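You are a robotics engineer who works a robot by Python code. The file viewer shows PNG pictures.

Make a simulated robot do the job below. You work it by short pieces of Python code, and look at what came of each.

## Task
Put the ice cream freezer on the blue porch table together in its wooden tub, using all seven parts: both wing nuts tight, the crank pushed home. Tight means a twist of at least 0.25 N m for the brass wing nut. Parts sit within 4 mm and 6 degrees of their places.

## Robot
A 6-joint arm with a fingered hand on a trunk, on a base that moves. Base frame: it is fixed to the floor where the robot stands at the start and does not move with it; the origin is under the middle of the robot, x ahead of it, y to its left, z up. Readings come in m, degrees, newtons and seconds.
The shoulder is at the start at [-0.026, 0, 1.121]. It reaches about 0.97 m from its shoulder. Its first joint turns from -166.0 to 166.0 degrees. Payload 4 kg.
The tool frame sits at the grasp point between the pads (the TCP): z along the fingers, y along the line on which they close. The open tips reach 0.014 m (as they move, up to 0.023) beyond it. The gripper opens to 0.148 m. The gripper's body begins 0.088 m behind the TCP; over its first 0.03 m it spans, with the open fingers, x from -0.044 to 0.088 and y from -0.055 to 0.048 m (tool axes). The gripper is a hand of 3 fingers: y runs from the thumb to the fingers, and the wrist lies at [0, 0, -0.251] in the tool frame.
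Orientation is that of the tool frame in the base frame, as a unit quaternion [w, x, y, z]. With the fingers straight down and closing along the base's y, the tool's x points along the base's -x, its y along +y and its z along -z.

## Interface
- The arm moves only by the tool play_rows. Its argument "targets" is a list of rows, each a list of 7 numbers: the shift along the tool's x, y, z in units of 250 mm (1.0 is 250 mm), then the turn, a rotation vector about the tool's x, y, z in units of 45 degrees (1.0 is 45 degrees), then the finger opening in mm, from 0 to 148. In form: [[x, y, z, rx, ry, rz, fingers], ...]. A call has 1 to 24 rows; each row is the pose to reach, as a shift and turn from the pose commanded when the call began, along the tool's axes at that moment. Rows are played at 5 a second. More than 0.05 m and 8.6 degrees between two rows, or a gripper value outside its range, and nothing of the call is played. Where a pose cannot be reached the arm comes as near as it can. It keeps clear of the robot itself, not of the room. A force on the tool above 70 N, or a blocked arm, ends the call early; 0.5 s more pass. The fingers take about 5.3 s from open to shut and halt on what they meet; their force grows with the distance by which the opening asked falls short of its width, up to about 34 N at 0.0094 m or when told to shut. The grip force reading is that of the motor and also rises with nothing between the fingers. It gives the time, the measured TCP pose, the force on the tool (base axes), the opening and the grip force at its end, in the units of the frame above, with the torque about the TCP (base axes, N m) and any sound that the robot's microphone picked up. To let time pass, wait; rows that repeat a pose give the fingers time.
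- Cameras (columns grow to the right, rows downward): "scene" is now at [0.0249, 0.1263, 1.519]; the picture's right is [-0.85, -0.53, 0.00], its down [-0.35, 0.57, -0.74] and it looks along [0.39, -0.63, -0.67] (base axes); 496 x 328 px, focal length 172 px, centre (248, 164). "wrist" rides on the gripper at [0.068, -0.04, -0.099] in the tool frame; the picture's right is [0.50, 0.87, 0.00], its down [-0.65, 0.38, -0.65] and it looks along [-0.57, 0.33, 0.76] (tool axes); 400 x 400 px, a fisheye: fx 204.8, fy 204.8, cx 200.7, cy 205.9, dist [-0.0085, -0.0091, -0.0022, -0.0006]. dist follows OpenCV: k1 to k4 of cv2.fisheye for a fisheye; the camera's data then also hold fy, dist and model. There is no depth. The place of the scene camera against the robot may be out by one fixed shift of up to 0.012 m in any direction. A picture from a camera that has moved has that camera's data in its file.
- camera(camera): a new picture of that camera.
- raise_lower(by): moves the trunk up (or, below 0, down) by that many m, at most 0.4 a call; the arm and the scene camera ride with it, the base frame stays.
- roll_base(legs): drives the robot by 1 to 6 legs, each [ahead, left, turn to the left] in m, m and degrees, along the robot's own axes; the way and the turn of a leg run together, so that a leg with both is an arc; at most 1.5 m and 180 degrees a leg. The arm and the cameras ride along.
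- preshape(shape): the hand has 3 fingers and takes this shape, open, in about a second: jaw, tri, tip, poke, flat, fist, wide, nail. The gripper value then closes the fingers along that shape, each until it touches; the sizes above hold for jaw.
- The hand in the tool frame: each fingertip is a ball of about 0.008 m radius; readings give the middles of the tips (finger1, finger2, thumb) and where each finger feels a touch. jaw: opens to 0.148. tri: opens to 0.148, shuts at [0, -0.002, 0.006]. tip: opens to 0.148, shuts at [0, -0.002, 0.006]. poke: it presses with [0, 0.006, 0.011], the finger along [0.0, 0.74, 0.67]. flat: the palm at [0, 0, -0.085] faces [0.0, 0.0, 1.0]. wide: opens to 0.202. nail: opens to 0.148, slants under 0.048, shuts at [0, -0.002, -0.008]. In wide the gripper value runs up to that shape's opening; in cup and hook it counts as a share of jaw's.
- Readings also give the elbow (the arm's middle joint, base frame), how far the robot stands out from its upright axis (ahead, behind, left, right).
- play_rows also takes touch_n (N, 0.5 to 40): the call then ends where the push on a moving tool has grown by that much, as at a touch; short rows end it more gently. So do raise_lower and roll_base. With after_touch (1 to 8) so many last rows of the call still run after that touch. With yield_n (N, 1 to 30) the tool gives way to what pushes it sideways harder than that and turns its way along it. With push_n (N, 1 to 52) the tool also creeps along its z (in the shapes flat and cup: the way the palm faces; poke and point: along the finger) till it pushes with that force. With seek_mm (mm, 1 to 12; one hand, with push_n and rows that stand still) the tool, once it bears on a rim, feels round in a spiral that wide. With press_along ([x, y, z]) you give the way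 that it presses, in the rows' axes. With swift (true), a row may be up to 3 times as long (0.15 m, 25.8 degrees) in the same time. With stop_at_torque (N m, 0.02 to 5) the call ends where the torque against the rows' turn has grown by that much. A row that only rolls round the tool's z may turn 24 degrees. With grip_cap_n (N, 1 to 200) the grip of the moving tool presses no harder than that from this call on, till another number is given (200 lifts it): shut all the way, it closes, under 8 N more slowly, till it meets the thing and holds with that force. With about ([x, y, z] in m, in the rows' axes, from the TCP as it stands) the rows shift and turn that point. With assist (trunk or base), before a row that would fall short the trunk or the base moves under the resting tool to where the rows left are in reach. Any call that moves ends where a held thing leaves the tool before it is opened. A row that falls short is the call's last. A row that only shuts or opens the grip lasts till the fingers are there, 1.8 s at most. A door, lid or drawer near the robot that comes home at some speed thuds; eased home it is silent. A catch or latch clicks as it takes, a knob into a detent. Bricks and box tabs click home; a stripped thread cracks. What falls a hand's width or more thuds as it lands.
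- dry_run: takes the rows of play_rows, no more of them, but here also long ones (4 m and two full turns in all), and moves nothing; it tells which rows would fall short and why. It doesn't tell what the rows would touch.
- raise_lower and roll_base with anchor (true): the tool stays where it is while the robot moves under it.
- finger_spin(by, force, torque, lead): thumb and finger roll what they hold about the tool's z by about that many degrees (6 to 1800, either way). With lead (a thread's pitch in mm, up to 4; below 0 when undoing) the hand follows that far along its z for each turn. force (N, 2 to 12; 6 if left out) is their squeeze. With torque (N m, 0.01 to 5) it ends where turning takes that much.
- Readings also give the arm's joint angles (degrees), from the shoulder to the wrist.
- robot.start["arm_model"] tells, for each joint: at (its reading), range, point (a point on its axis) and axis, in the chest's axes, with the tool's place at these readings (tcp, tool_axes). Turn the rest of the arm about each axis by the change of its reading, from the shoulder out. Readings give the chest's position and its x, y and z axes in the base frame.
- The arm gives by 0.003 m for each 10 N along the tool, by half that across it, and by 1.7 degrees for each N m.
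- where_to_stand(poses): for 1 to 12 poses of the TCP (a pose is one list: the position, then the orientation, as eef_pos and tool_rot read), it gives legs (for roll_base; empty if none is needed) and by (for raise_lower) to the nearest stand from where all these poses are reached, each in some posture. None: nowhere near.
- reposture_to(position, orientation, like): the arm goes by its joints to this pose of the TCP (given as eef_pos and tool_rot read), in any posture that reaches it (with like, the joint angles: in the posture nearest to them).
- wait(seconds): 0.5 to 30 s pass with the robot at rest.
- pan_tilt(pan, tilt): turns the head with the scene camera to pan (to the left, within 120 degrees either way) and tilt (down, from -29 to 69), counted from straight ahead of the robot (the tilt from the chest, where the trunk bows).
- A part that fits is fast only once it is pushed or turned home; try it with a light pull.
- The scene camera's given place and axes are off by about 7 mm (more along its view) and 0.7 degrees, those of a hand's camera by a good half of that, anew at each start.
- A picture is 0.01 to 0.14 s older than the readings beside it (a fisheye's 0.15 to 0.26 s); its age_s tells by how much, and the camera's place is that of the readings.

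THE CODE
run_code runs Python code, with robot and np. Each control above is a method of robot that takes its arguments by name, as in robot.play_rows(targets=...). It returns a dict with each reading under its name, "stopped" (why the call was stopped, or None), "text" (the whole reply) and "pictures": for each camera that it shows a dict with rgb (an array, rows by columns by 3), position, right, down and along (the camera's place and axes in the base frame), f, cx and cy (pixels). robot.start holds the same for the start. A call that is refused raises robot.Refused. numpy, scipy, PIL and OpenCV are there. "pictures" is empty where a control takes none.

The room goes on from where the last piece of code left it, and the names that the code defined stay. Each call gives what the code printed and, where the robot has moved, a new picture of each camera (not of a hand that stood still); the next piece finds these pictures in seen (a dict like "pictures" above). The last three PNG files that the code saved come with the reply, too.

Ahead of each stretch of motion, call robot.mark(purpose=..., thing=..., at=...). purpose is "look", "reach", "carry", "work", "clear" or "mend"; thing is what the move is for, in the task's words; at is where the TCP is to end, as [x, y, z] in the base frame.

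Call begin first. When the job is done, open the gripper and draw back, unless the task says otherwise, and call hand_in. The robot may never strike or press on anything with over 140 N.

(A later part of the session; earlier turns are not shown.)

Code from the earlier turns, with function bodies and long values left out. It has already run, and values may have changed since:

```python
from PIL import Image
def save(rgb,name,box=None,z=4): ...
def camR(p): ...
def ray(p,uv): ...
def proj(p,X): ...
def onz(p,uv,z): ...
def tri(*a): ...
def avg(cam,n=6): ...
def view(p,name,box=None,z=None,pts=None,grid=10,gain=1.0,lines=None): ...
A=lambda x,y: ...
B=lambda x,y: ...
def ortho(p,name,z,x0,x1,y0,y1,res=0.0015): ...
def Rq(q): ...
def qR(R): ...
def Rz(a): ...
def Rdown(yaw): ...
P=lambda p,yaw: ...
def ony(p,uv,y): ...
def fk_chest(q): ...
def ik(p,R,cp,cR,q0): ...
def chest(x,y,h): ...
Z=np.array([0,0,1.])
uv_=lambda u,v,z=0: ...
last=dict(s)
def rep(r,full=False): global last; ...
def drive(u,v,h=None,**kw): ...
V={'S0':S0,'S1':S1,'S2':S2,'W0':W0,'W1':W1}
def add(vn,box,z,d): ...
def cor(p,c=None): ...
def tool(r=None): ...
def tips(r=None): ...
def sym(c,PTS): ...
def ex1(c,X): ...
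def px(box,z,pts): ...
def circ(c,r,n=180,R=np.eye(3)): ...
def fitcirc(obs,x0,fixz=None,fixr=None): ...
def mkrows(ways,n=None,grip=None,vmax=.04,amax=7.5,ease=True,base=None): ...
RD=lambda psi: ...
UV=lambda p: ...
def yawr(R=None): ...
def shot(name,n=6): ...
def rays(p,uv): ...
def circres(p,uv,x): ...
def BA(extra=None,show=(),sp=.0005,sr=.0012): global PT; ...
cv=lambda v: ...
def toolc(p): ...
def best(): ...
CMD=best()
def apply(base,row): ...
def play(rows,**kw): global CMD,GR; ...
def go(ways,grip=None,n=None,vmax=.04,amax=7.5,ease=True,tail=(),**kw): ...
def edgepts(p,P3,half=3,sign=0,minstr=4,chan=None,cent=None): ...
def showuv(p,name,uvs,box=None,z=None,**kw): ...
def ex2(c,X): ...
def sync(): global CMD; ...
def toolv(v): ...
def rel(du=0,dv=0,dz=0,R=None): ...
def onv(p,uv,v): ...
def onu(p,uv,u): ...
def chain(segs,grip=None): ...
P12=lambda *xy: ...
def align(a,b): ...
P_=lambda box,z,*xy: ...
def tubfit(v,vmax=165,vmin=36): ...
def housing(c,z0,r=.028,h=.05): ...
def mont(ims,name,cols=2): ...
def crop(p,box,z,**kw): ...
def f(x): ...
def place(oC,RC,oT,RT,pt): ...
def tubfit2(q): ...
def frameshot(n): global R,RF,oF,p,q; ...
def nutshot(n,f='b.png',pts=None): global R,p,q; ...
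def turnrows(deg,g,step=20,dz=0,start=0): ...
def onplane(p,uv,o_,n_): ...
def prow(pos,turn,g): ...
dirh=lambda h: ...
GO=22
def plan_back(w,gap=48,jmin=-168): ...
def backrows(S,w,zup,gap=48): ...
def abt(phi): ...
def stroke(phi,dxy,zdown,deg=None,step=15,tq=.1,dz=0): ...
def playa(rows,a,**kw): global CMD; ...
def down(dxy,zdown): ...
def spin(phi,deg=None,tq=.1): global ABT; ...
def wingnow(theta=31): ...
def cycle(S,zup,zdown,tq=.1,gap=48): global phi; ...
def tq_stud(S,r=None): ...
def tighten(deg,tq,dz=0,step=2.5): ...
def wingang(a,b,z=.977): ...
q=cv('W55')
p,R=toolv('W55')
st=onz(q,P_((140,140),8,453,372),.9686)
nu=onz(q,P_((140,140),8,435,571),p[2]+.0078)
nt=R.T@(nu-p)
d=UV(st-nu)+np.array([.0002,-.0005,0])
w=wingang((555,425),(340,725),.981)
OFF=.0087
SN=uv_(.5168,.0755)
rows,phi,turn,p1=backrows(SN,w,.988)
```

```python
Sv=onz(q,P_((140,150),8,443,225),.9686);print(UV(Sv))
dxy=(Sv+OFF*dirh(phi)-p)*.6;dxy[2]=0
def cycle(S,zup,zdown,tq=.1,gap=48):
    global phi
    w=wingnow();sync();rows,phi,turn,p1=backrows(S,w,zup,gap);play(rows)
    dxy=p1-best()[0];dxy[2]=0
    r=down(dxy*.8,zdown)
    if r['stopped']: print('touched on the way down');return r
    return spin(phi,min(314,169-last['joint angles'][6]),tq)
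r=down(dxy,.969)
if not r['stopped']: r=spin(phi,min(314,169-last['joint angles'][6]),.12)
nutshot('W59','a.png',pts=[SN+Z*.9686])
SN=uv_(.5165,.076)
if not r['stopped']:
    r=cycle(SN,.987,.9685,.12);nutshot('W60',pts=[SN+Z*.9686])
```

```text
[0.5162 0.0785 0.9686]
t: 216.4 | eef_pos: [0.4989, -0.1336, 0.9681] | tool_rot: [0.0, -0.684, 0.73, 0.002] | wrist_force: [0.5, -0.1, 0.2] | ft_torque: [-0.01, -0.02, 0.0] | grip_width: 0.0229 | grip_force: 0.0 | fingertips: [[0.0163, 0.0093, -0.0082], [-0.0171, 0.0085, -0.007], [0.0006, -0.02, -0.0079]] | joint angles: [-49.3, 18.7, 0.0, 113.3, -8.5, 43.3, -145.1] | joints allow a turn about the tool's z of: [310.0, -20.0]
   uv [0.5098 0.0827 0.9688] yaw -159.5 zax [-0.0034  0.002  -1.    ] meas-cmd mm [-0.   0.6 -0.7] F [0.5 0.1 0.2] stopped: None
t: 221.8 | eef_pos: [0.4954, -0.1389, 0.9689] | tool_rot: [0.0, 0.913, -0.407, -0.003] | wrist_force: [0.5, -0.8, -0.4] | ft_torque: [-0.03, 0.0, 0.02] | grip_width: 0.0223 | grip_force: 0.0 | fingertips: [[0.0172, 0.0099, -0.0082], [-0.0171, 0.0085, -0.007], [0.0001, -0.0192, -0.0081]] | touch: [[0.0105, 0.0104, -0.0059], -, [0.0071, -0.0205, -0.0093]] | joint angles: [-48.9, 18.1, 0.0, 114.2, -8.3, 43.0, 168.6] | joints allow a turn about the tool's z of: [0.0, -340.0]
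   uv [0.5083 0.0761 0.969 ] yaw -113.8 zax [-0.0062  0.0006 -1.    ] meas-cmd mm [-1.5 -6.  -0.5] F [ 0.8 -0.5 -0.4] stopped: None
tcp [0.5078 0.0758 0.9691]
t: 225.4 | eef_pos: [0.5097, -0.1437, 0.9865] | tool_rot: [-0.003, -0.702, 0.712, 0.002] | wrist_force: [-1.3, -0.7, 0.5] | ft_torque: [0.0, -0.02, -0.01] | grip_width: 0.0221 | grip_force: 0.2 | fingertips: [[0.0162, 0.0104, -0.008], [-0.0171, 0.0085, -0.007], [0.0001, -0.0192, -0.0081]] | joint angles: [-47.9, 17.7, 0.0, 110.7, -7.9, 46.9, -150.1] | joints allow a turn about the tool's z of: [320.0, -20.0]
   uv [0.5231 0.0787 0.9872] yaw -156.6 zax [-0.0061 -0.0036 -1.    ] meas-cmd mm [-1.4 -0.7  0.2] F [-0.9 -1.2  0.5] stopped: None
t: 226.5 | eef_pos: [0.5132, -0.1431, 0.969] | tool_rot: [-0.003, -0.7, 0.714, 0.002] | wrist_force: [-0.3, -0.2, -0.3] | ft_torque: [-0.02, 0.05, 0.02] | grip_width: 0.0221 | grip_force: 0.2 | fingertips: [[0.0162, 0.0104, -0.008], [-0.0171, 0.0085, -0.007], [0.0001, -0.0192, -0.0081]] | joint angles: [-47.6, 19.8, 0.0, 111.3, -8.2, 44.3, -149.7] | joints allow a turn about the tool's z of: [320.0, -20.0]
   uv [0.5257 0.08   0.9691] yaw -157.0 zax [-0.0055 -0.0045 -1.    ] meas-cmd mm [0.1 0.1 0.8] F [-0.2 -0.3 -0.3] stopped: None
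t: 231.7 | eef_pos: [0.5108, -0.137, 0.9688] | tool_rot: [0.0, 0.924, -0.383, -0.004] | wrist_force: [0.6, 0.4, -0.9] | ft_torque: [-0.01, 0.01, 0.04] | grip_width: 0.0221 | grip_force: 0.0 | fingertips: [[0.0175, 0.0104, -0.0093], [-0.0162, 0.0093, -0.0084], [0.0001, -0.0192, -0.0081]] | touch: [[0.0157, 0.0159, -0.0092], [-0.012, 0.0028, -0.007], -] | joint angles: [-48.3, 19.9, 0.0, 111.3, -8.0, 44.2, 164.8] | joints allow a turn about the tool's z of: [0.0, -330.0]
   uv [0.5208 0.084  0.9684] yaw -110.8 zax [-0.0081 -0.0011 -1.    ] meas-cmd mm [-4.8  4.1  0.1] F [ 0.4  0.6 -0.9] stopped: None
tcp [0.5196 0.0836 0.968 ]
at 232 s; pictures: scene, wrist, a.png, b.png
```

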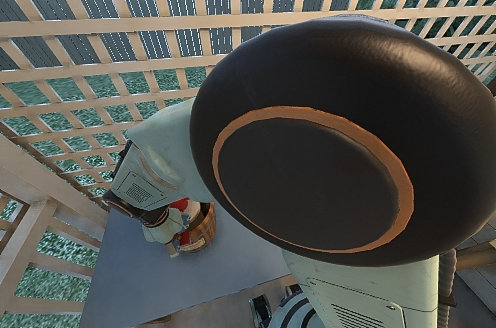

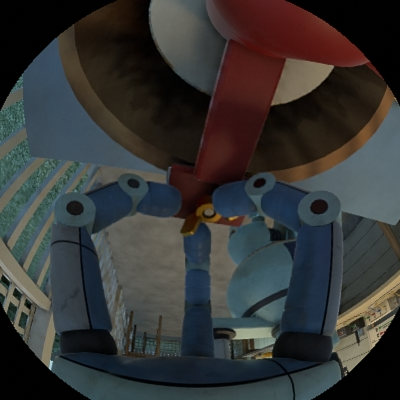

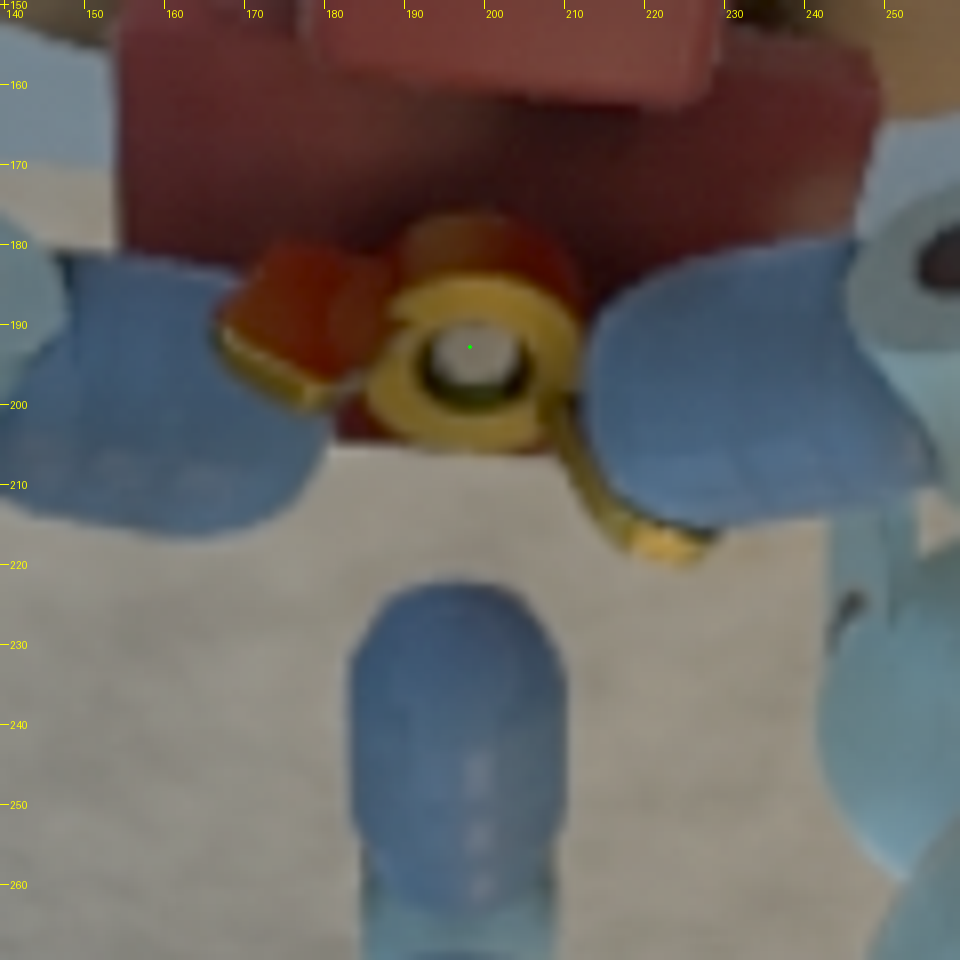

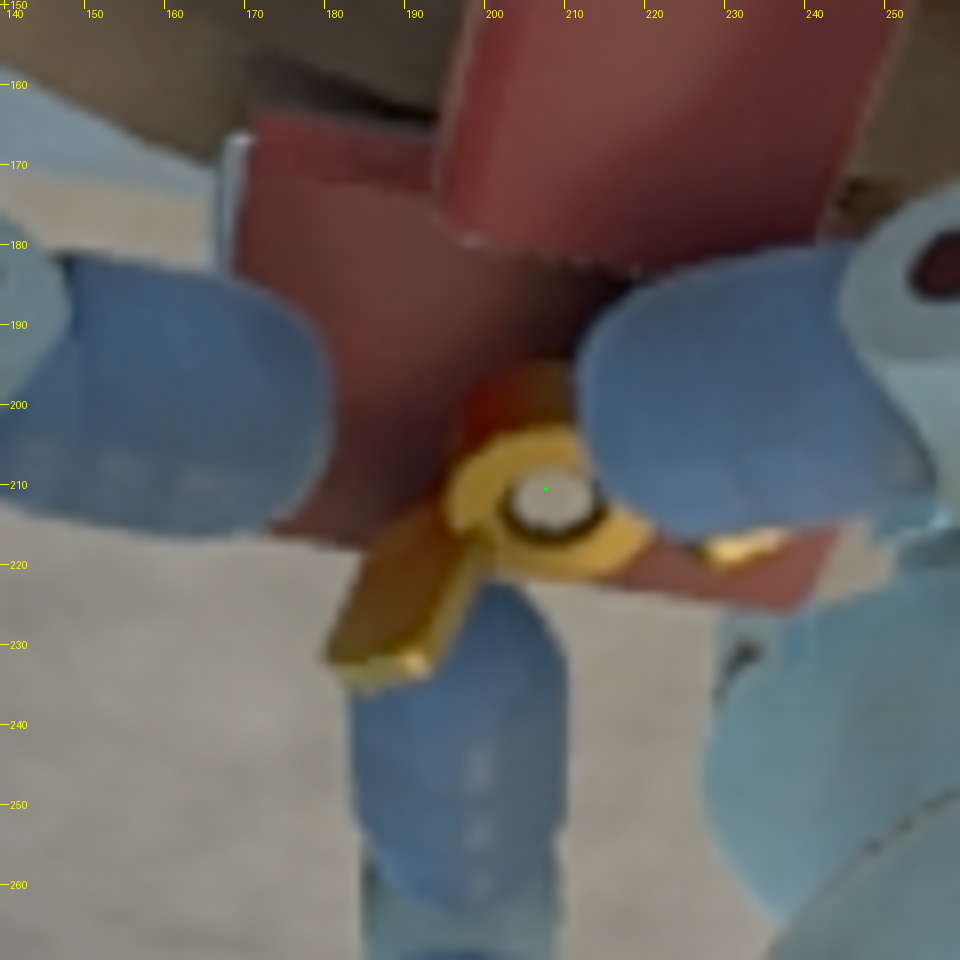

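```python
for k,(zu,zd) in enumerate([(.9855,.968),(.9845,.9678),(.984,.9675)]):
    r=cycle(SN,zu,zd,.12);print('torque about the stud',tq_stud(SN))
    if r['stopped']:break
nutshot('W61',pts=[SN+Z*.9686])
```

```text
t: 235.4 | eef_pos: [0.4979, -0.1482, 0.9856] | tool_rot: [0.0, 0.719, -0.695, 0.001] | wrist_force: [0.0, -0.1, -0.3] | ft_torque: [0.02, -0.01, 0.0] | grip_width: 0.0215 | grip_force: 0.1 | fingertips: [[0.0161, 0.01, -0.0079], [-0.0162, 0.0093, -0.0084], [0.0001, -0.0192, -0.0081]] | joint angles: [-47.8, 16.1, 0.0, 113.8, -8.3, 45.2, -152.6] | joints allow a turn about the tool's z of: [320.0, -20.0]
   uv [0.5144 0.0681 0.9863] yaw -153.8 zax [ 0.001  -0.0011 -1.    ] meas-cmd mm [-1.5  0.8  0.8] F [ 0.  -0.1 -0.3] stopped: None
t: 236.5 | eef_pos: [0.4986, -0.1509, 0.9667] | tool_rot: [0.001, 0.719, -0.695, 0.0] | wrist_force: [0.5, -0.3, 0.1] | ft_torque: [-0.03, -0.02, 0.02] | grip_width: 0.0215 | grip_force: 0.1 | fingertips: [[0.0161, 0.01, -0.0079], [-0.0162, 0.0093, -0.0084], [0.0001, -0.0192, -0.0081]] | joint angles: [-47.4, 17.9, 0.0, 114.7, -8.7, 42.5, -152.5] | joints allow a turn about the tool's z of: [320.0, -20.0]
   uv [0.5162 0.0666 0.9671] yaw -153.8 zax [-0.0004 -0.0022 -1.    ] meas-cmd mm [-0.9 -0.1 -0.1] F [ 0.6 -0.1  0.1] stopped: None
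t: 241.8 | eef_pos: [0.5062, -0.1514, 0.9663] | tool_rot: [0.0, 0.933, -0.36, 0.0] | wrist_force: [-0.7, 0.2, -0.7] | ft_torque: [0.05, 0.01, 0.01] | grip_width: 0.0222 | grip_force: 0.1 | fingertips: [[0.0161, 0.01, -0.0079], [-0.017, 0.0102, -0.0084], [0.0001, -0.0192, -0.0081]] | touch: [-, [-0.0223, 0.0057, -0.0079], [0.0033, -0.013, -0.0078]] | joint angles: [-46.7, 18.7, 0.0, 113.3, -8.3, 42.9, 160.6] | joints allow a turn about the tool's z of: [10.0, -330.0]
   uv [0.5236 0.0684 0.9666] yaw -107.9 zax [-0.0013  0.0007 -1.    ] meas-cmd mm [ 6.5  1.8 -0.5] F [-0.7 -0.1 -0.7] stopped: None
torque about the stud 0.004
t: 245.5 | eef_pos: [0.4984, -0.1343, 0.9853] | tool_rot: [0.002, 0.737, -0.675, -0.001] | wrist_force: [0.4, -0.3, 0.1] | ft_torque: [0.0, 0.01, 0.03] | grip_width: 0.0223 | grip_force: 0.0 | fingertips: [[0.0161, 0.01, -0.0079], [-0.0165, 0.0092, -0.0078], [0.0001, -0.0192, -0.0081]] | joint angles: [-49.6, 17.0, 0.0, 112.7, -8.5, 45.7, -153.8] | joints allow a turn about the tool's z of: [320.0, -10.0]
   uv [0.5088 0.081  0.9855] yaw -150.7 zax [-0.0028 -0.0035 -1.    ] meas-cmd mm [-0.2  0.6  1. ] F [ 0.5 -0.1  0.1] stopped: None
t: 246.6 | eef_pos: [0.4978, -0.1359, 0.9671] | tool_rot: [0.002, 0.737, -0.675, -0.001] | wrist_force: [-1.1, 0.0, -0.9] | ft_torque: [0.02, 0.02, 0.0] | grip_width: 0.0223 | grip_force: 0.0 | fingertips: [[0.0161, 0.01, -0.0079], [-0.0165, 0.0092, -0.0078], [0.0001, -0.0192, -0.0081]] | joint angles: [-49.3, 18.7, 0.0, 113.6, -8.8, 43.1, -153.7] | joints allow a turn about the tool's z of: [320.0, -20.0]
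   uv [0.5094 0.0798 0.9671] yaw -150.7 zax [-0.0031 -0.0039 -1.    ] meas-cmd mm [ 0.2 -0.2  0.3] F [-1.  -0.5 -0.9] stopped: None
t: 251.9 | eef_pos: [0.4951, -0.1403, 0.9674] | tool_rot: [0.001, 0.943, -0.332, -0.004] | wrist_force: [1.0, 1.1, 0.1] | ft_torque: [-0.01, 0.0, 0.05] | grip_width: 0.0227 | grip_force: 0.1 | fingertips: [[0.0171, 0.0099, -0.0081], [-0.0165, 0.0092, -0.0078], [0.0001, -0.0192, -0.0081]] | touch: [[0.01, 0.0109, -0.0079], -, [0.0062, -0.0217, -0.0086]] | joint angles: [-48.7, 18.2, 0.0, 114.5, -8.4, 42.8, 159.3] | joints allow a turn about the tool's z of: [10.0, -330.0]
   uv [0.5083 0.0745 0.9678] yaw -104.6 zax [-0.0076 -0.0028 -1.    ] meas-cmd mm [-0.9 -5.5  0.9] F [0.5 1.4 0.1] stopped: None
torque about the stud 0.04
t: 255.8 | eef_pos: [0.5112, -0.1424, 0.9829] | tool_rot: [0.003, 0.756, -0.655, -0.001] | wrist_force: [0.1, -1.3, -0.4] | ft_torque: [0.02, 0.0, -0.01] | grip_width: 0.022 | grip_force: 0.1 | fingertips: [[0.0154, 0.0096, -0.0081], [-0.0165, 0.0092, -0.0078], [0.0001, -0.0192, -0.0081]] | joint angles: [-48.0, 18.2, 0.0, 110.7, -8.0, 46.5, -158.9] | joints allow a turn about the tool's z of: [330.0, -10.0]
   uv [0.5236 0.0796 0.9832] yaw -147.7 zax [-0.004  -0.0049 -1.    ] meas-cmd mm [-0.3 -1.  -0.8] F [ 0.6 -1.1 -0.4] stopped: None
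t: 256.8 | eef_pos: [0.511, -0.141, 0.9674] | tool_rot: [0.004, 0.754, -0.657, -0.002] | wrist_force: [-0.1, 0.1, -0.2] | ft_torque: [0.01, -0.01, 0.0] | grip_width: 0.022 | grip_force: 0.0 | fingertips: [[0.0154, 0.0096, -0.0081], [-0.0165, 0.0092, -0.0078], [0.0001, -0.0192, -0.0081]] | joint angles: [-47.8, 20.0, 0.0, 111.2, -8.3, 44.3, -158.4] | joints allow a turn about the tool's z of: [330.0, -10.0]
   uv [0.5237 0.0812 0.9678] yaw -147.9 zax [-0.0063 -0.0059 -1.    ] meas-cmd mm [-0.4 -0.3 -0.6] F [-0.1  0.1 -0.2] stopped: None
t: 259.9 | eef_pos: [0.4954, -0.1451, 0.9673] | tool_rot: [0.0, 0.493, 0.87, 0.001] | wrist_force: [-1.6, -0.4, -0.8] | ft_torque: [0.01, -0.01, 0.19] | grip_width: 0.0236 | grip_force: 0.1 | fingertips: [[0.017, 0.009, -0.0082], [-0.0178, 0.011, -0.0087], [0.0005, -0.0206, -0.0075]] | touch: [[0.0162, 0.0152, -0.0088], [-0.0147, 0.0056, -0.0029], -] | joint angles: [-48.1, 17.6, 0.0, 115.1, -8.6, 42.2, -0.7] | joints allow a turn about the tool's z of: [170.0, -170.0] | stopped in row 14: the torque grew by the amount asked; the commanded pose is now the measured one
   uv [0.5117 0.07   0.9674] yaw 55.1 zax [ 0.0008  0.0019 -1.    ] meas-cmd mm [0. 0. 0.] F [-1.3 -1.  -0.8] stopped: stopped in row 14: the torque grew by the amount asked; the commanded pose is now the measured one
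torque about the stud 0.188
tcp [0.512  0.0693 0.9676]
at 260 s; pictures: scene, wrist, b.png
```

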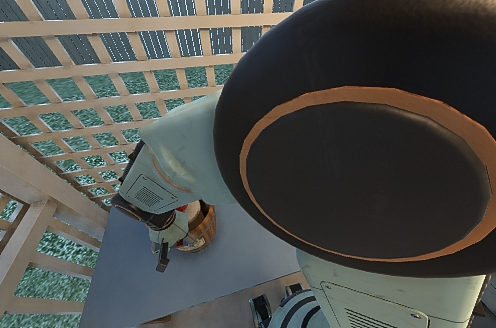

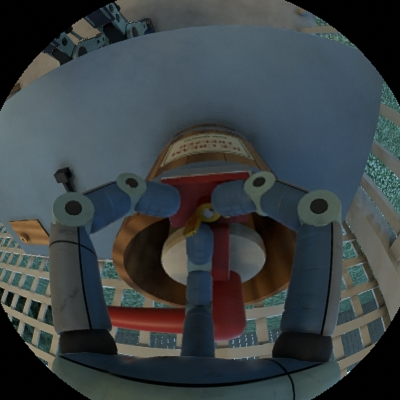

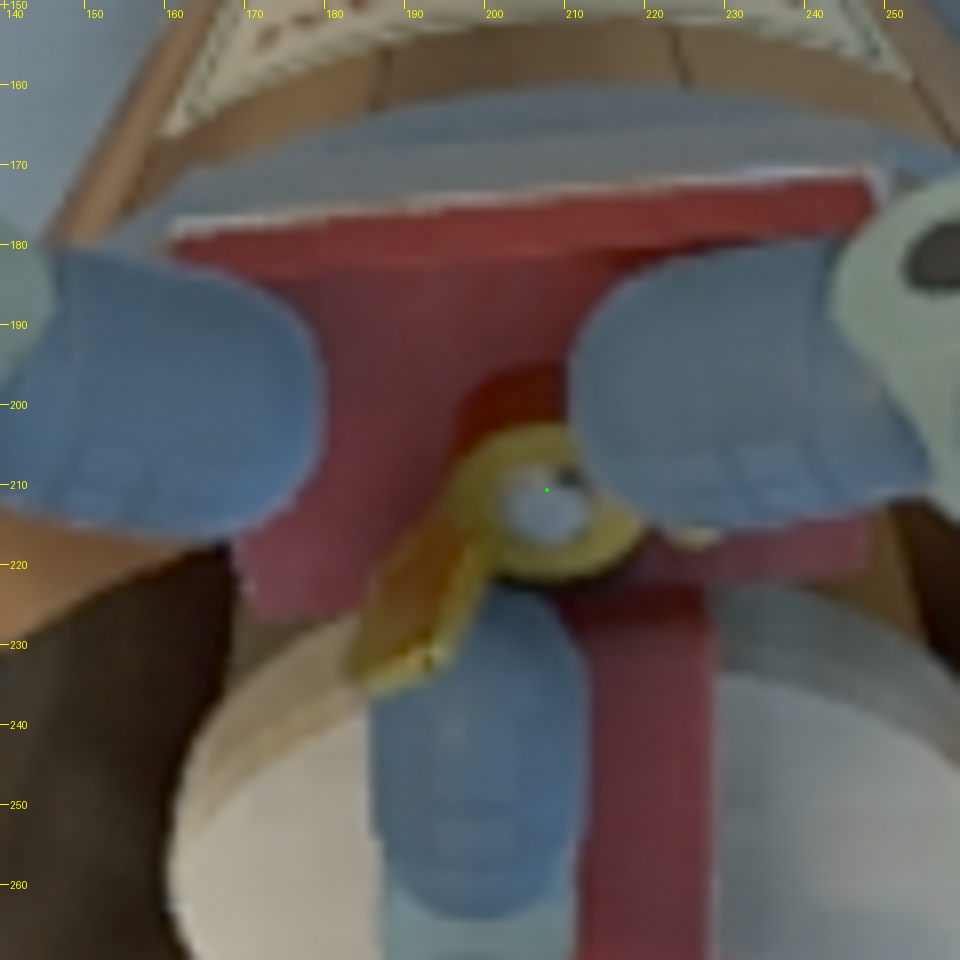

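```python
w0=wingang((395,675),(690,535));print(w0)
r=tighten(30,.26,step=2);print('torque about the stud',tq_stud(SN))
nutshot('W62',pts=[SN+Z*.9686])
```

```text
-60.46715194212693
t: 263.7 | eef_pos: [0.4943, -0.1438, 0.9673] | tool_rot: [0.003, 0.59, 0.808, 0.002] | wrist_force: [0.8, 1.9, -0.3] | ft_torque: [0.0, -0.1, 0.46] | grip_width: 0.0227 | grip_force: 0.0 | fingertips: [[0.0157, 0.009, -0.0077], [-0.0171, 0.01, -0.0079], [0.0005, -0.0206, -0.0075]] | touch: [[0.0149, 0.0141, -0.0085], [-0.0158, 0.0028, -0.0004], -] | joint angles: [-48.5, 17.7, 0.0, 115.1, -9.0, 42.0, 13.1] | joints allow a turn about the tool's z of: [160.0, -180.0] | stopped in row 8: the torque grew by the amount asked; the commanded pose is now the measured one
   uv [0.5105 0.0717 0.9675] yaw 41.9 zax [ 0.0074  0.0033 -1.    ] meas-cmd mm [0. 0. 0.] F [-0.   2.1 -0.3] stopped: stopped in row 8: the torque grew by the amount asked; the commanded pose is now the measured one
torque about the stud 0.446
tcp [0.5112 0.072  0.9677]
at 264 s; pictures: scene, wrist, b.png
```

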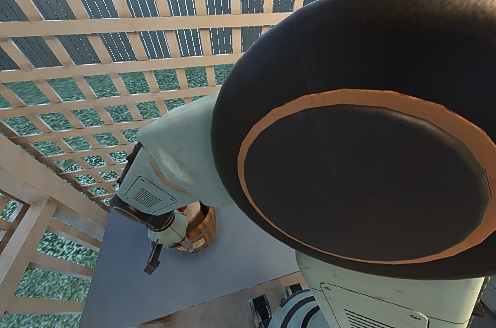

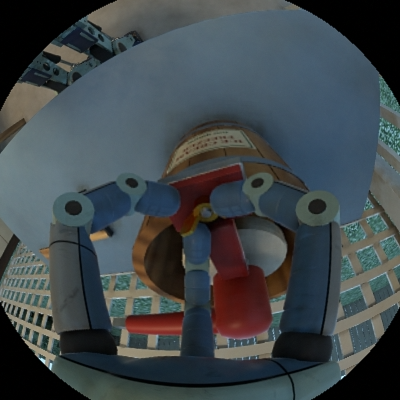

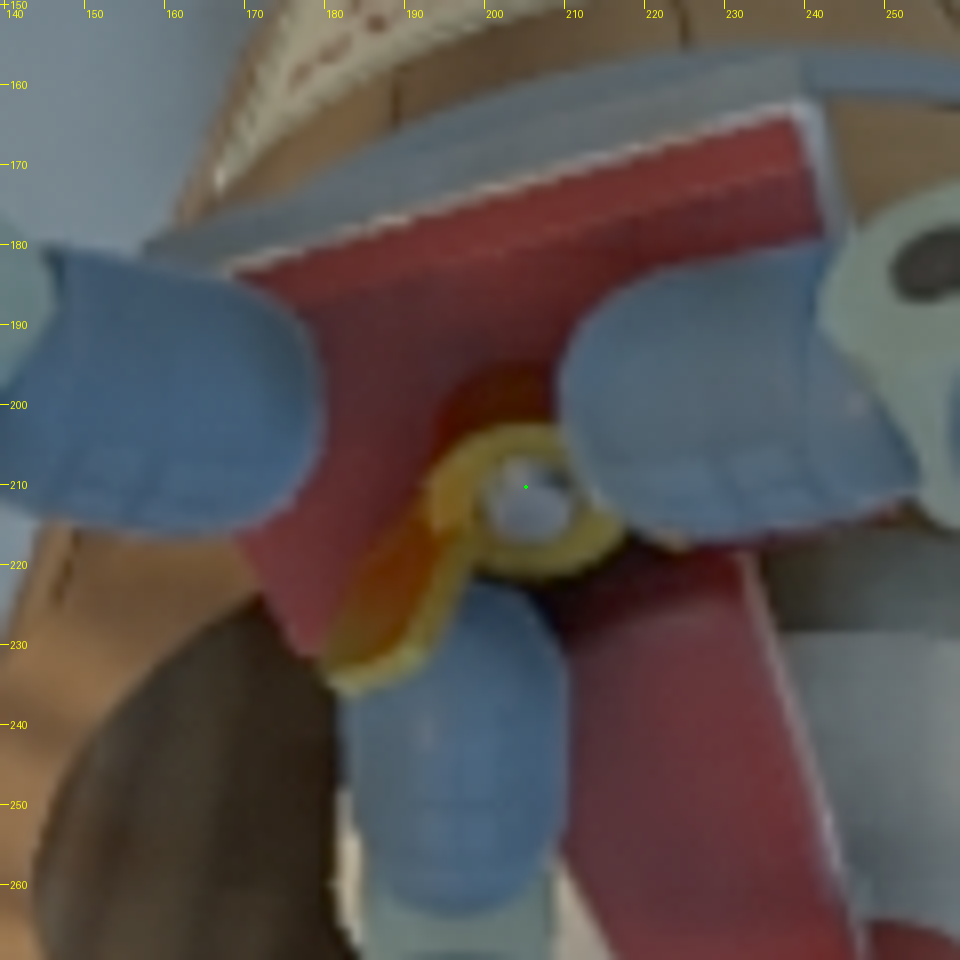

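```python
robot.mark(purpose='clear',thing='second wing nut',at=list(uv_(.511,.07,1.0)))
r=playa([[0,0,0,0,0,-6/45,GO],[0,0,-.002/.25,0,0,-13/45,GO],[0,0,-.014/.25,0,0,-18/45,GO],[0,0,-.036/.25,0,0,-22/45,GO]],ABT)
shot('W63');q=cv('W63')
mont([crop(q,(150,130,250,230),5,gain=1.4),crop(q,(80,250,160,320),7,gain=1.4),crop(V['W62'],(90,295,160,350),8,gain=1.4),crop(V['W27'],(60,205,120,255),9,gain=1.4)],'a.png')
mont([crop(V['W22'],(320,70,390,210),8,gain=1.8),crop(V['W4'],(275,80,385,190),5,gain=1.8)],'b.png')
mont([crop(V['W19'],(30,85,80,165),12,gain=2.2),crop(V['W14'],(20,92,60,130),14,gain=2.2)],'c.png')
```

```text
t: 265.0 | eef_pos: [0.4982, -0.1468, 1.0054] | tool_rot: [0.001, 0.427, 0.904, 0.0] | wrist_force: [-0.1, -0.3, 0.1] | ft_torque: [0.0, 0.03, 0.01] | grip_width: 0.022 | grip_force: 0.1 | fingertips: [[0.0151, 0.0152, -0.0077], [-0.0149, 0.0053, -0.0103], [-0.0005, -0.0188, -0.0075]] | joint angles: [-48.5, 14.2, 0.0, 113.2, -8.1, 47.5, -9.7] | joints allow a turn about the tool's z of: [180.0, -160.0]
   uv [0.5138 0.0696 1.0048] yaw 63.6 zax [ 0.0024  0.0005 -1.    ] meas-cmd mm [ 3.5 -2.   1.3] F [ 0.  -0.3  0.1] stopped: None
at 265 s; pictures: scene, wrist, b.png, t.png, c.png
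```

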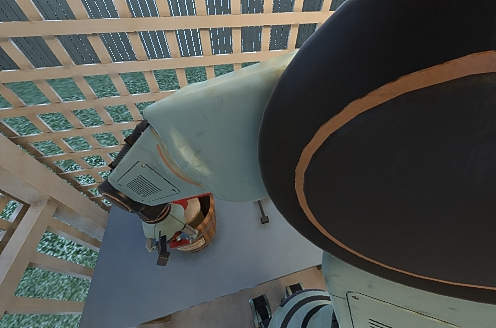

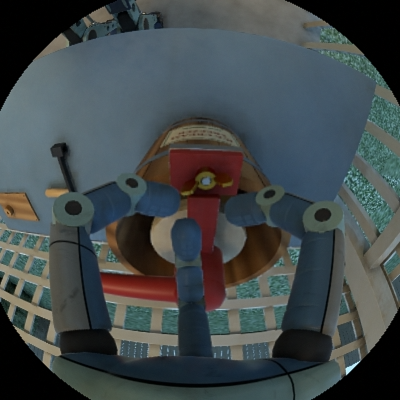

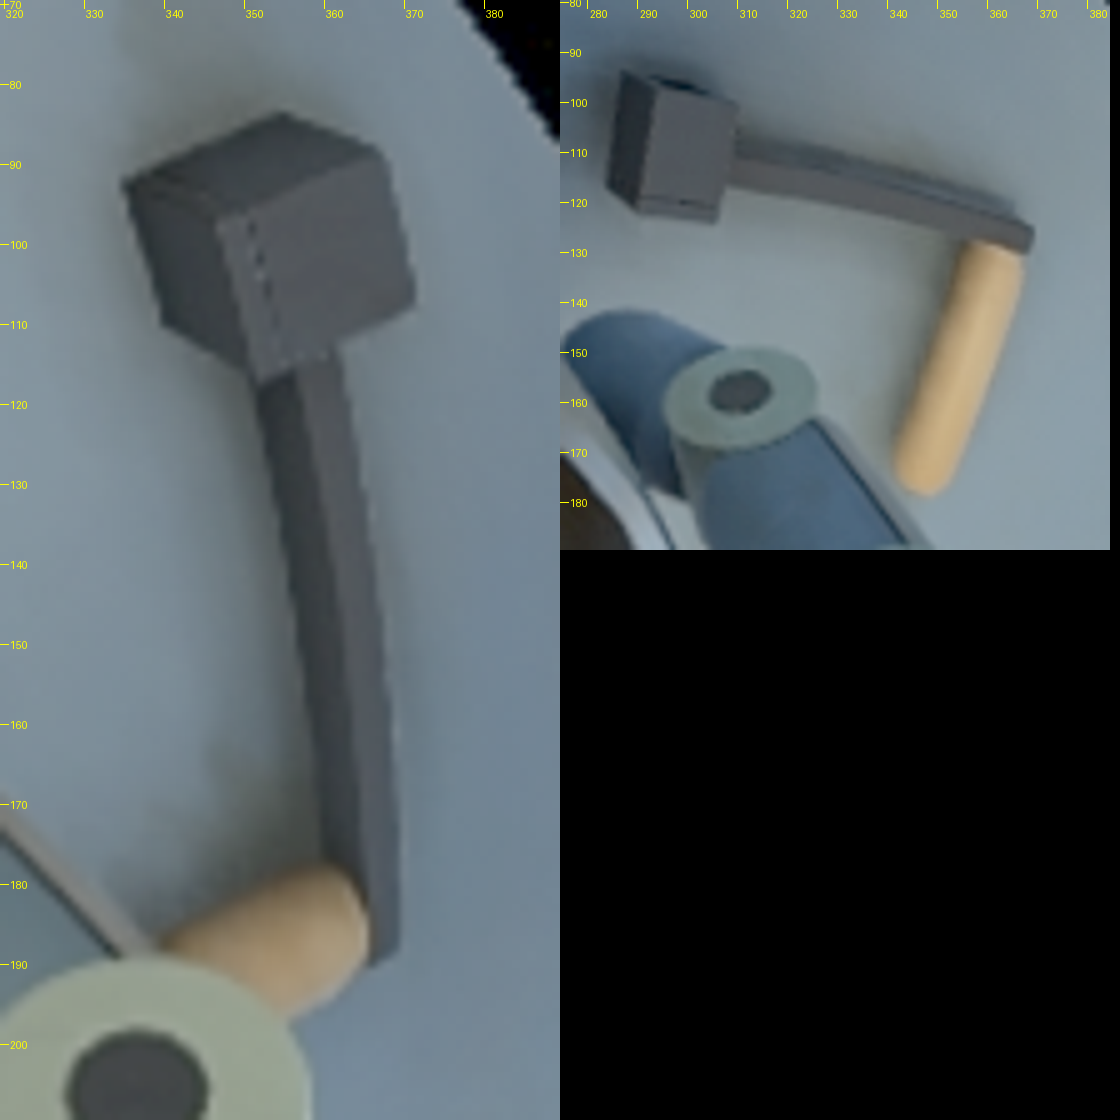

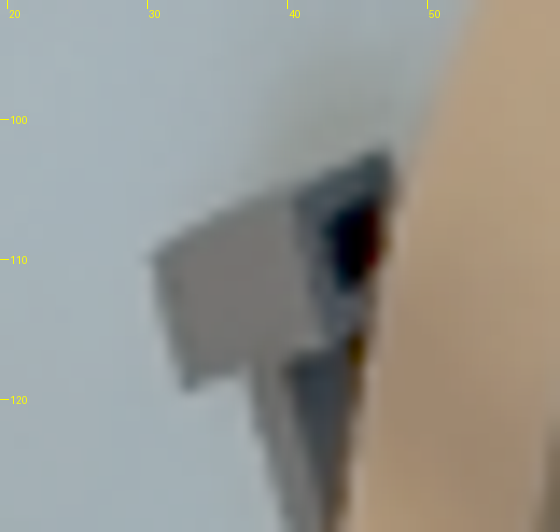

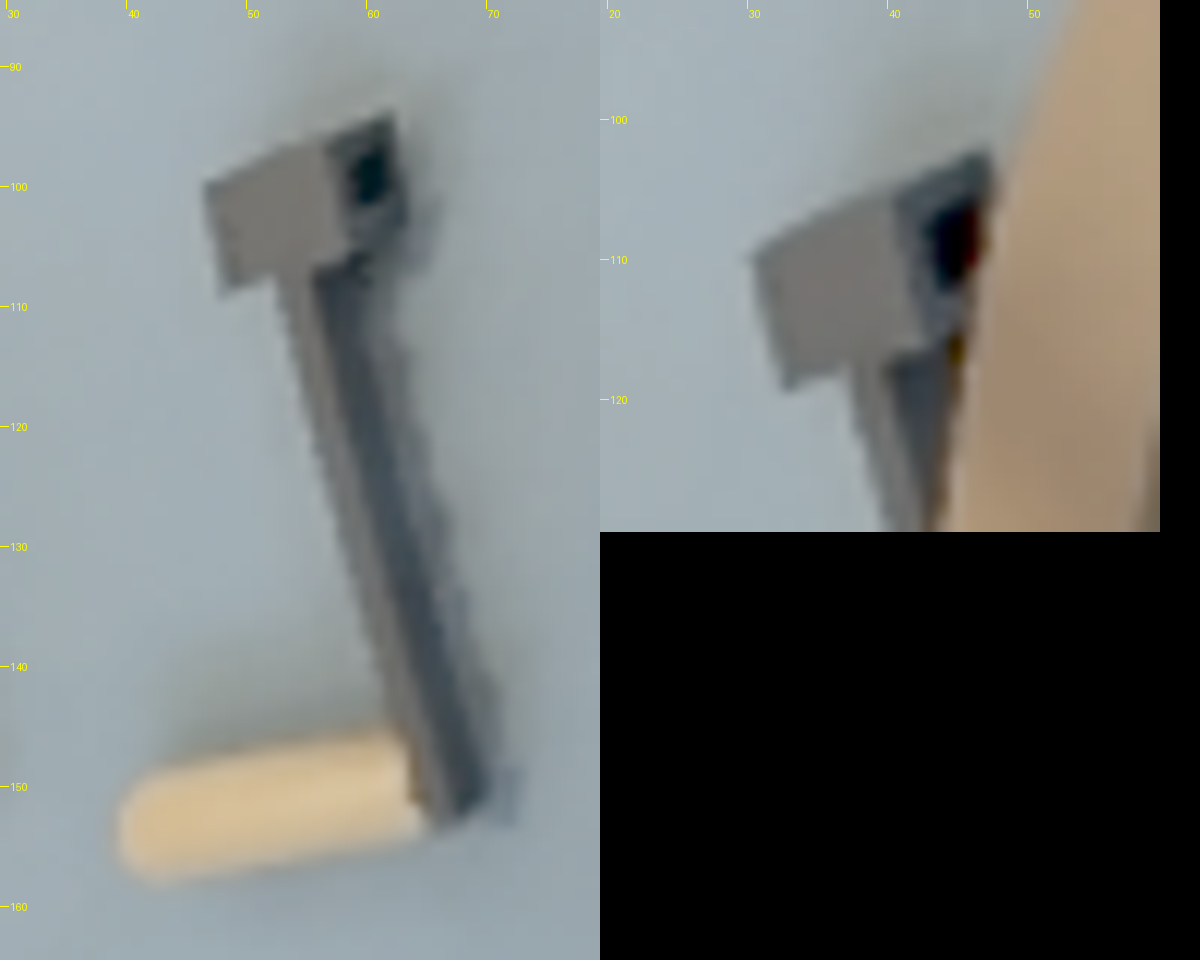

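View /workdir/runs/start0/a.png

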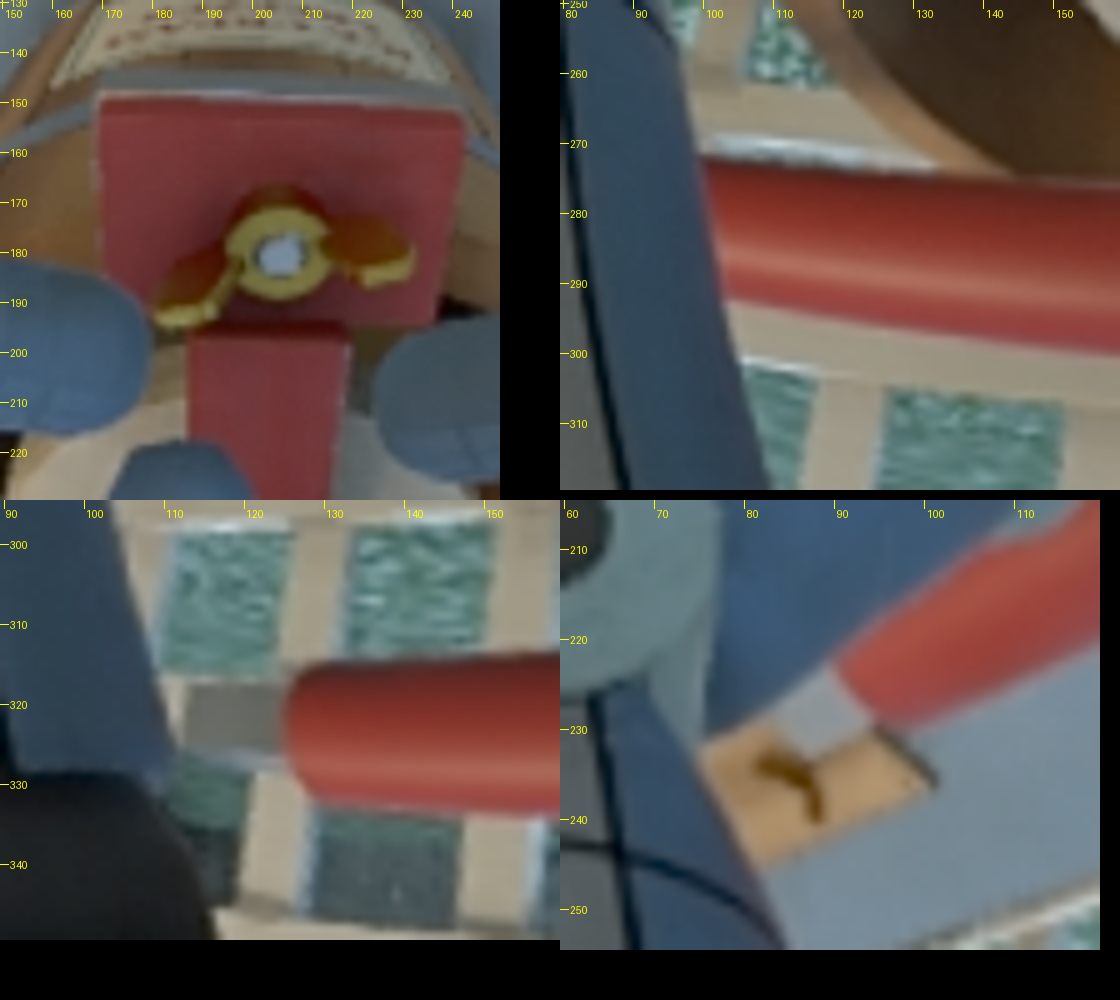

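```python
def crop(p,box,z,**kw):
    view(p,'/tmp/t.bmp',box,z,**kw);return Image.open('/tmp/t.bmp').copy()
a22=lambda *xy:(cv('W22'),P_((320,70),8,*xy));a4=lambda x,y:(cv('W4'),P_((275,80),5,x-560,y));a19=lambda *xy:(cv('W19'),P_((30,85),12,*xy));a2=lambda *xy:(cv('W2'),P_((40,0),6,*xy))
for n,o in dict(top_near_L=[a22(381,152),a4(655,87),a19(320,145),a2(359,885)],top_near_R=[a22(217,226),a4(637,215),a19(202,186)],top_far_L=[a22(417,304),a4(738,103),a19(347,256),a2(305,862)],top_far_R=[a22(256,388),a4(719,225),a19(226,297)],
  bot_near_L=[a22(284,111),a4(622,68),a19(390,110)],bot_near_R=[a22(120,181),a4(605,187),a2(404,785)],arm_end_top_L=[a22(401,950),a4(1035,230),a2(66,724)],arm_end_top_R=[a22(372,968),a4(1030,254),a2(68,704)]).items():
    X,e=tri(*o);print(n,UV(X),e)
print(UV(PT['hend']))
```

```text
top_near_L [ 0.5855 -0.2267  0.7443] [0.0005, 0.0012, 0.0012, 0.0007]
top_near_R [ 0.5861 -0.2599  0.7435] [0.0007, 0.0011, 0.0007]
top_far_L [ 0.6088 -0.2264  0.744 ] [0.0005, 0.0008, 0.0006, 0.0002]
top_far_R [ 0.6099 -0.2598  0.7434] [0.0005, 0.0006, 0.0005]
bot_near_L [ 0.5855 -0.2262  0.7215] [0.0004, 0.0006, 0.0003]
bot_near_R [ 0.5849 -0.26    0.7228] [0.0006, 0.0005, 0.0004]
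arm_end_top_L [ 0.7296 -0.2414  0.7409] [0.0007, 0.0005, 0.0007]
arm_end_top_R [ 0.73   -0.2494  0.7411] [0.0007, 0.0004, 0.001]
[ 0.7199 -0.3395  0.7368]
at 265 s; pictures: none, as the robot has not moved
```

```python
robot.mark(purpose='reach',thing='crank',at=list(uv_(.5973,-.244,.7385)))
sync()
w=[(uv_(.525,-.10,1.0),RD(35)),(uv_(.57,-.215,.92),RD(-5)),(uv_(.5973,-.244,.83),RD(-30))]
print(robot.dry_run(targets=mkrows(w+[(uv_(.5973,-.244,.7385),RD(-30))],base=CMD))['text'])
go(w,grip=48)
rep(robot.preshape(shape='jaw'))
go([rel(0,0,-.05)],grip=56,n=8)
shot('W64');q=cv('W64');p,R=toolv('W64')
HB=np.array([uv_(u,v,z) for u in(.5855,.6092) for v in(-.2265,-.26) for z in(.7205,.744)])
view(q,'a.png',(110,80,350,280),z=5,gain=1.8,pts=HB)
```

```text
every row is in reach
fingertips at the last pose, as now bent (base frame): [[0.464, -0.469, 0.744], [0.434, -0.478, 0.746], [0.432, -0.45, 0.744]]
t: 268.5 | eef_pos: [0.4442, -0.4661, 0.829] | tool_rot: [-0.004, 0.952, 0.305, 0.0] | wrist_force: [-0.6, -0.6, 0.0] | ft_torque: [0.02, 0.0, 0.01] | grip_width: 0.0485 | grip_force: 0.2 | fingertips: [[0.0277, 0.0156, -0.0084], [-0.028, 0.0158, -0.0077], [0.0002, -0.0319, -0.0077]] | joint angles: [-0.8, 28.6, 0.0, 127.1, 0.5, 16.6, 30.8] | joints allow a turn about the tool's z of: [140.0, -200.0]
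   uv [ 0.596  -0.2441  0.8288] yaw -30.3 zax [-0.0045  0.004  -1.    ] meas-cmd mm [-1.3 -0.1 -1.2] F [-0.3 -0.8  0. ] stopped: None
t: 269.4 | eef_pos: [0.4444, -0.466, 0.8269] | tool_rot: [-0.003, 0.952, 0.306, 0.001] | wrist_force: [-0.1, 0.1, 0.0] | ft_torque: [-0.03, -0.05, -0.02] | grip_width: 0.145 | grip_force: 0.0 | fingertips: [[0.07, 0.0396, 0.0057], [-0.0699, 0.0397, 0.0064], [-0.0005, -0.0813, 0.0069]] | joint angles: [-0.8, 28.6, 0.0, 127.2, 0.4, 16.4, 30.8]
t: 271.5 | eef_pos: [0.4435, -0.4654, 0.7788] | tool_rot: [-0.003, 0.952, 0.306, 0.001] | wrist_force: [0.8, -0.3, 0.1] | ft_torque: [0.0, 0.02, 0.03] | grip_width: 0.0537 | grip_force: 0.0 | fingertips: [[0.0268, 0.0163, 0.0047], [-0.0269, 0.0155, 0.0051], [0.0005, -0.0343, 0.0052]] | joint angles: [-0.9, 36.3, 0.0, 125.7, 0.6, 10.2, 30.6] | joints allow a turn about the tool's z of: [140.0, -200.0]
   uv [ 0.5951 -0.2439  0.7785] yaw -30.2 zax [-0.0023  0.0041 -1.    ] meas-cmd mm [-2.2  0.1 -1.5] F [0.9 0.1 0.1] stopped: None
at 271 s; pictures: scene, wrist, a.png
```

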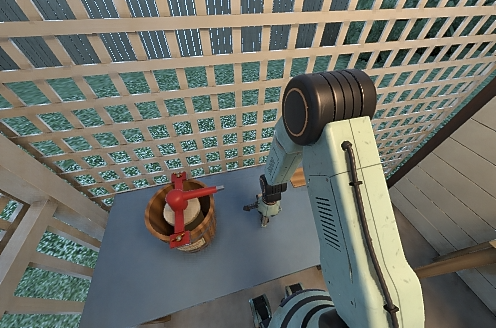

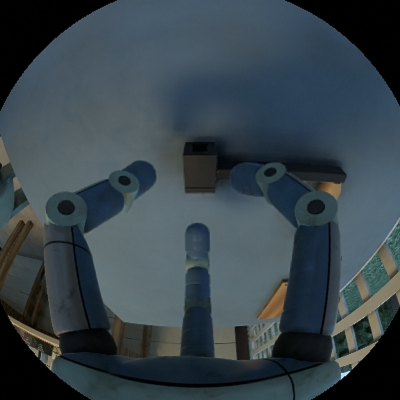

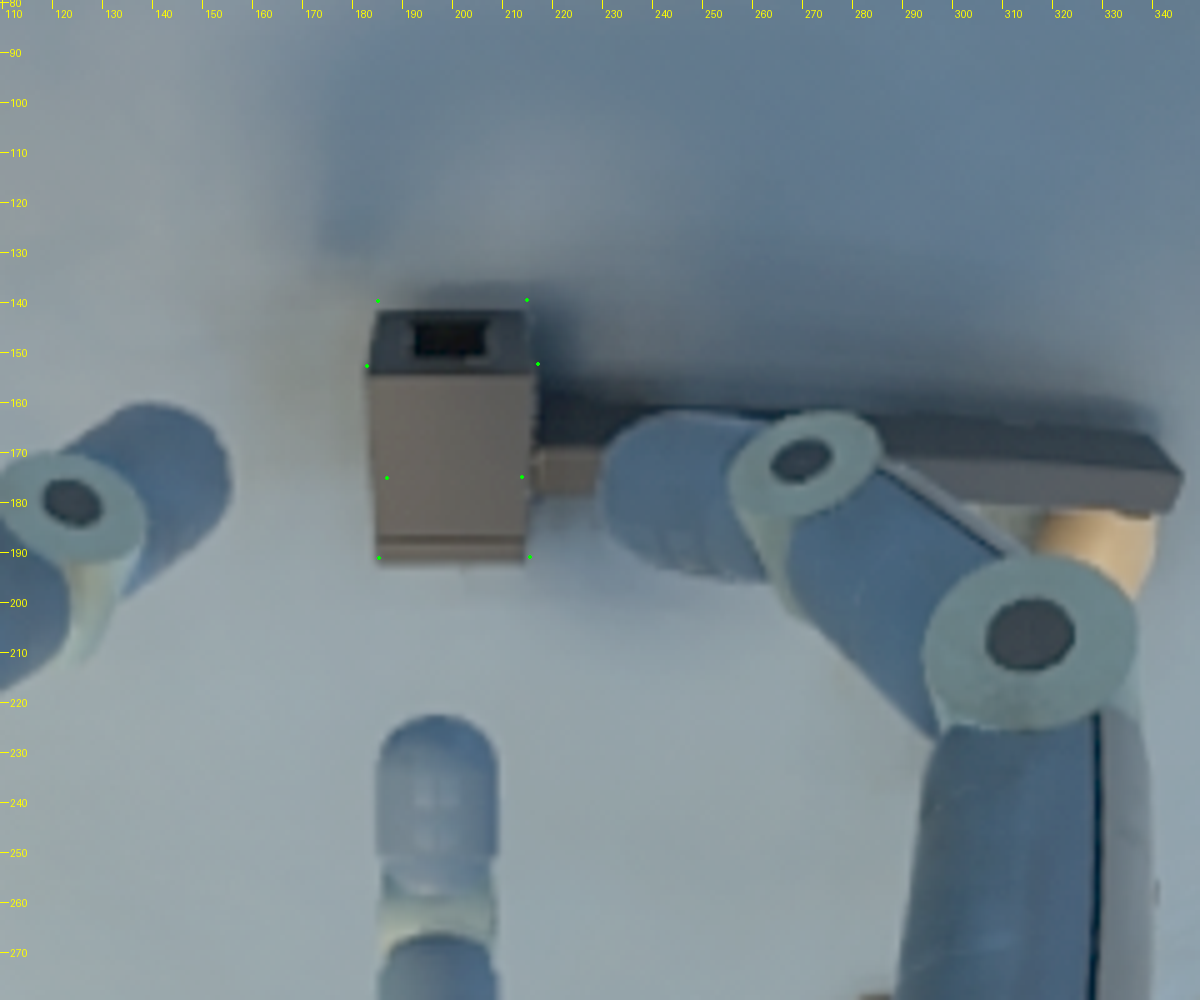

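```python
c=np.array([onz(q,P_((110,80),5,*xy),.744) for xy in[(367,375),(536,374),(529,564),(377,565)]]);print(np.array([UV(x) for x in c]),UV(p))
d=UV(c.mean(0)-p);print(d)
go([rel(d[0]+.0005,d[1]-.0007,-.012),rel(d[0]+.001,d[1]-.0007,-.0405)],grip=48,vmax=.011)
shot('W65');q=cv('W65');p,R=toolv('W65');print(UV(p));view(q,'a.png',(130,130,390,260),z=4,gain=1.8,pts=np.r_[c,[np.r_[p[:2],.744]]])
```

```text
[[ 0.5854 -0.228   0.744 ]
 [ 0.6089 -0.228   0.744 ]
 [ 0.6091 -0.2614  0.744 ]
 [ 0.5851 -0.2614  0.744 ]] [ 0.5949 -0.245   0.7781]
[ 0.0022  0.0003 -0.0341]
t: 272.9 | eef_pos: [0.4462, -0.4674, 0.7376] | tool_rot: [-0.003, 0.952, 0.306, 0.001] | wrist_force: [1.5, -0.1, -0.4] | ft_torque: [-0.01, 0.04, 0.02] | grip_width: 0.0467 | grip_force: 0.1 | fingertips: [[0.0269, 0.016, 0.0061], [-0.0271, 0.0161, 0.0063], [0.0004, -0.0311, 0.0065]] | joint angles: [-0.7, 42.9, 0.0, 122.8, 1.2, 6.5, 29.9] | joints allow a turn about the tool's z of: [150.0, -210.0]
   uv [ 0.5994 -0.2445  0.738 ] yaw -30.2 zax [-0.0019  0.0047 -1.    ] meas-cmd mm [-1.2 -0.1 -1.5] F [ 1.4  0.5 -0.4] stopped: None
[ 0.6001 -0.2456  0.7384]
at 273 s; pictures: scene, wrist, a.png
```

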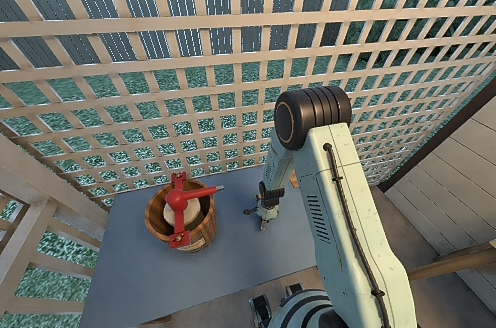

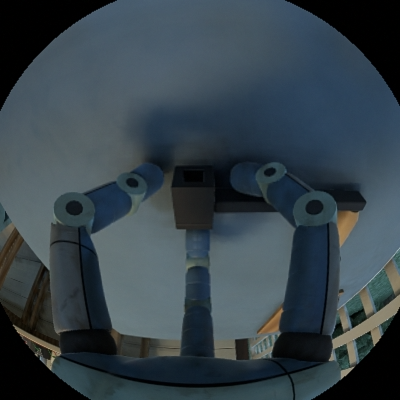

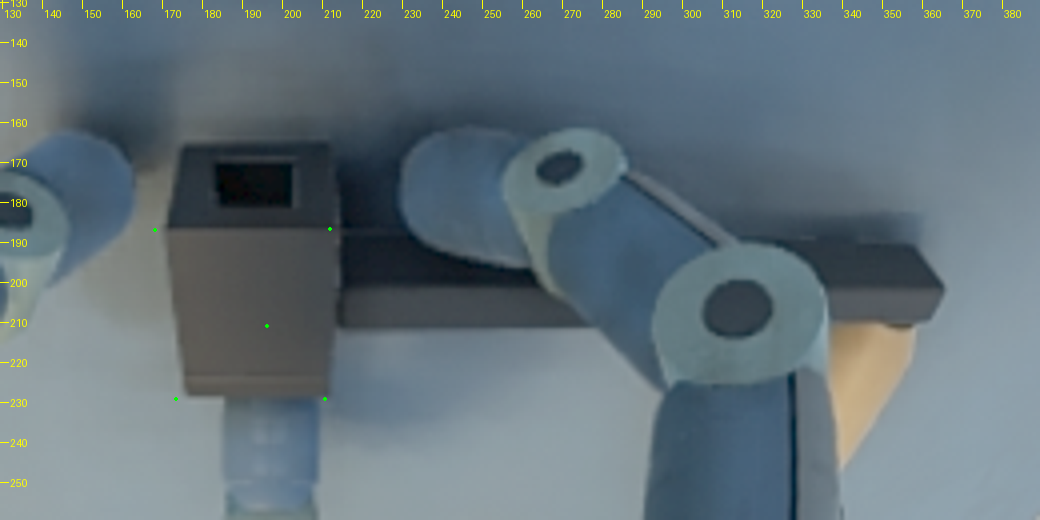

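```python
go([rel(-.0013,0,0)],n=1,grip=40,tail=(5,5,5),grip_cap_n=30)
shot('W66');view(cv('W66'),'a.png',(130,130,390,260),z=4,gain=1.8)
robot.mark(purpose='carry',thing='crank',at=list(uv_(.6405,-.076,1.007)))
go([rel(0,0,.02)],n=4)
shot('W67');view(cv('W67'),'b.png',(130,130,390,260),z=4,gain=1.8)
```

```text
t: 274.4 | eef_pos: [0.4467, -0.4665, 0.7379] | tool_rot: [-0.002, 0.952, 0.306, 0.0] | wrist_force: [0.3, 0.2, 0.6] | mean force: [-0.16, 0.49, -0.23] | ft_torque: [-0.01, 0.02, 0.04] | grip_width: 0.0306 | grip_force: 29.7 | fingertips: [[0.0167, 0.0091, 0.0044], [-0.0173, 0.0094, 0.0046], [0.0008, -0.0195, 0.0038]] | touch: [[0.0136, 0.0069, 0.0034], [-0.0128, 0.0073, 0.0039], [0.0017, -0.0156, 0.0043]] | joint angles: [-0.8, 42.9, 0.0, 123.0, 1.2, 6.3, 29.8] | joints allow a turn about the tool's z of: [150.0, -210.0]
   uv [ 0.5981 -0.2437  0.7375] yaw -30.1 zax [-0.0027  0.0032 -1.    ] meas-cmd mm [-1.1  0.7 -2. ] F [0.2 0.3 0.6] stopped: None
t: 275.7 | eef_pos: [0.4446, -0.4662, 0.7571] | tool_rot: [-0.002, 0.952, 0.306, 0.001] | wrist_force: [-0.8, 0.3, -1.7] | ft_torque: [0.13, 0.11, 0.0] | grip_width: 0.0309 | grip_force: 30.1 | fingertips: [[0.0171, 0.0113, 0.0058], [-0.0177, 0.0101, 0.0039], [-0.0007, -0.0178, 0.0034]] | touch: [[0.0135, 0.0082, 0.0041], [-0.0136, 0.0073, 0.0027], [0.0014, -0.0135, 0.0038]] | joint angles: [-0.8, 39.8, 0.0, 124.1, 1.1, 8.3, 30.0] | joints allow a turn about the tool's z of: [140.0, -200.0]
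   uv [ 0.5972 -0.2433  0.7575] yaw -30.2 zax [-0.0014  0.0044 -1.    ] meas-cmd mm [-2.  1. -2.] F [-0.9 -0.1 -1.7] stopped: None
at 276 s; pictures: scene, wrist, a.png, b.png
```

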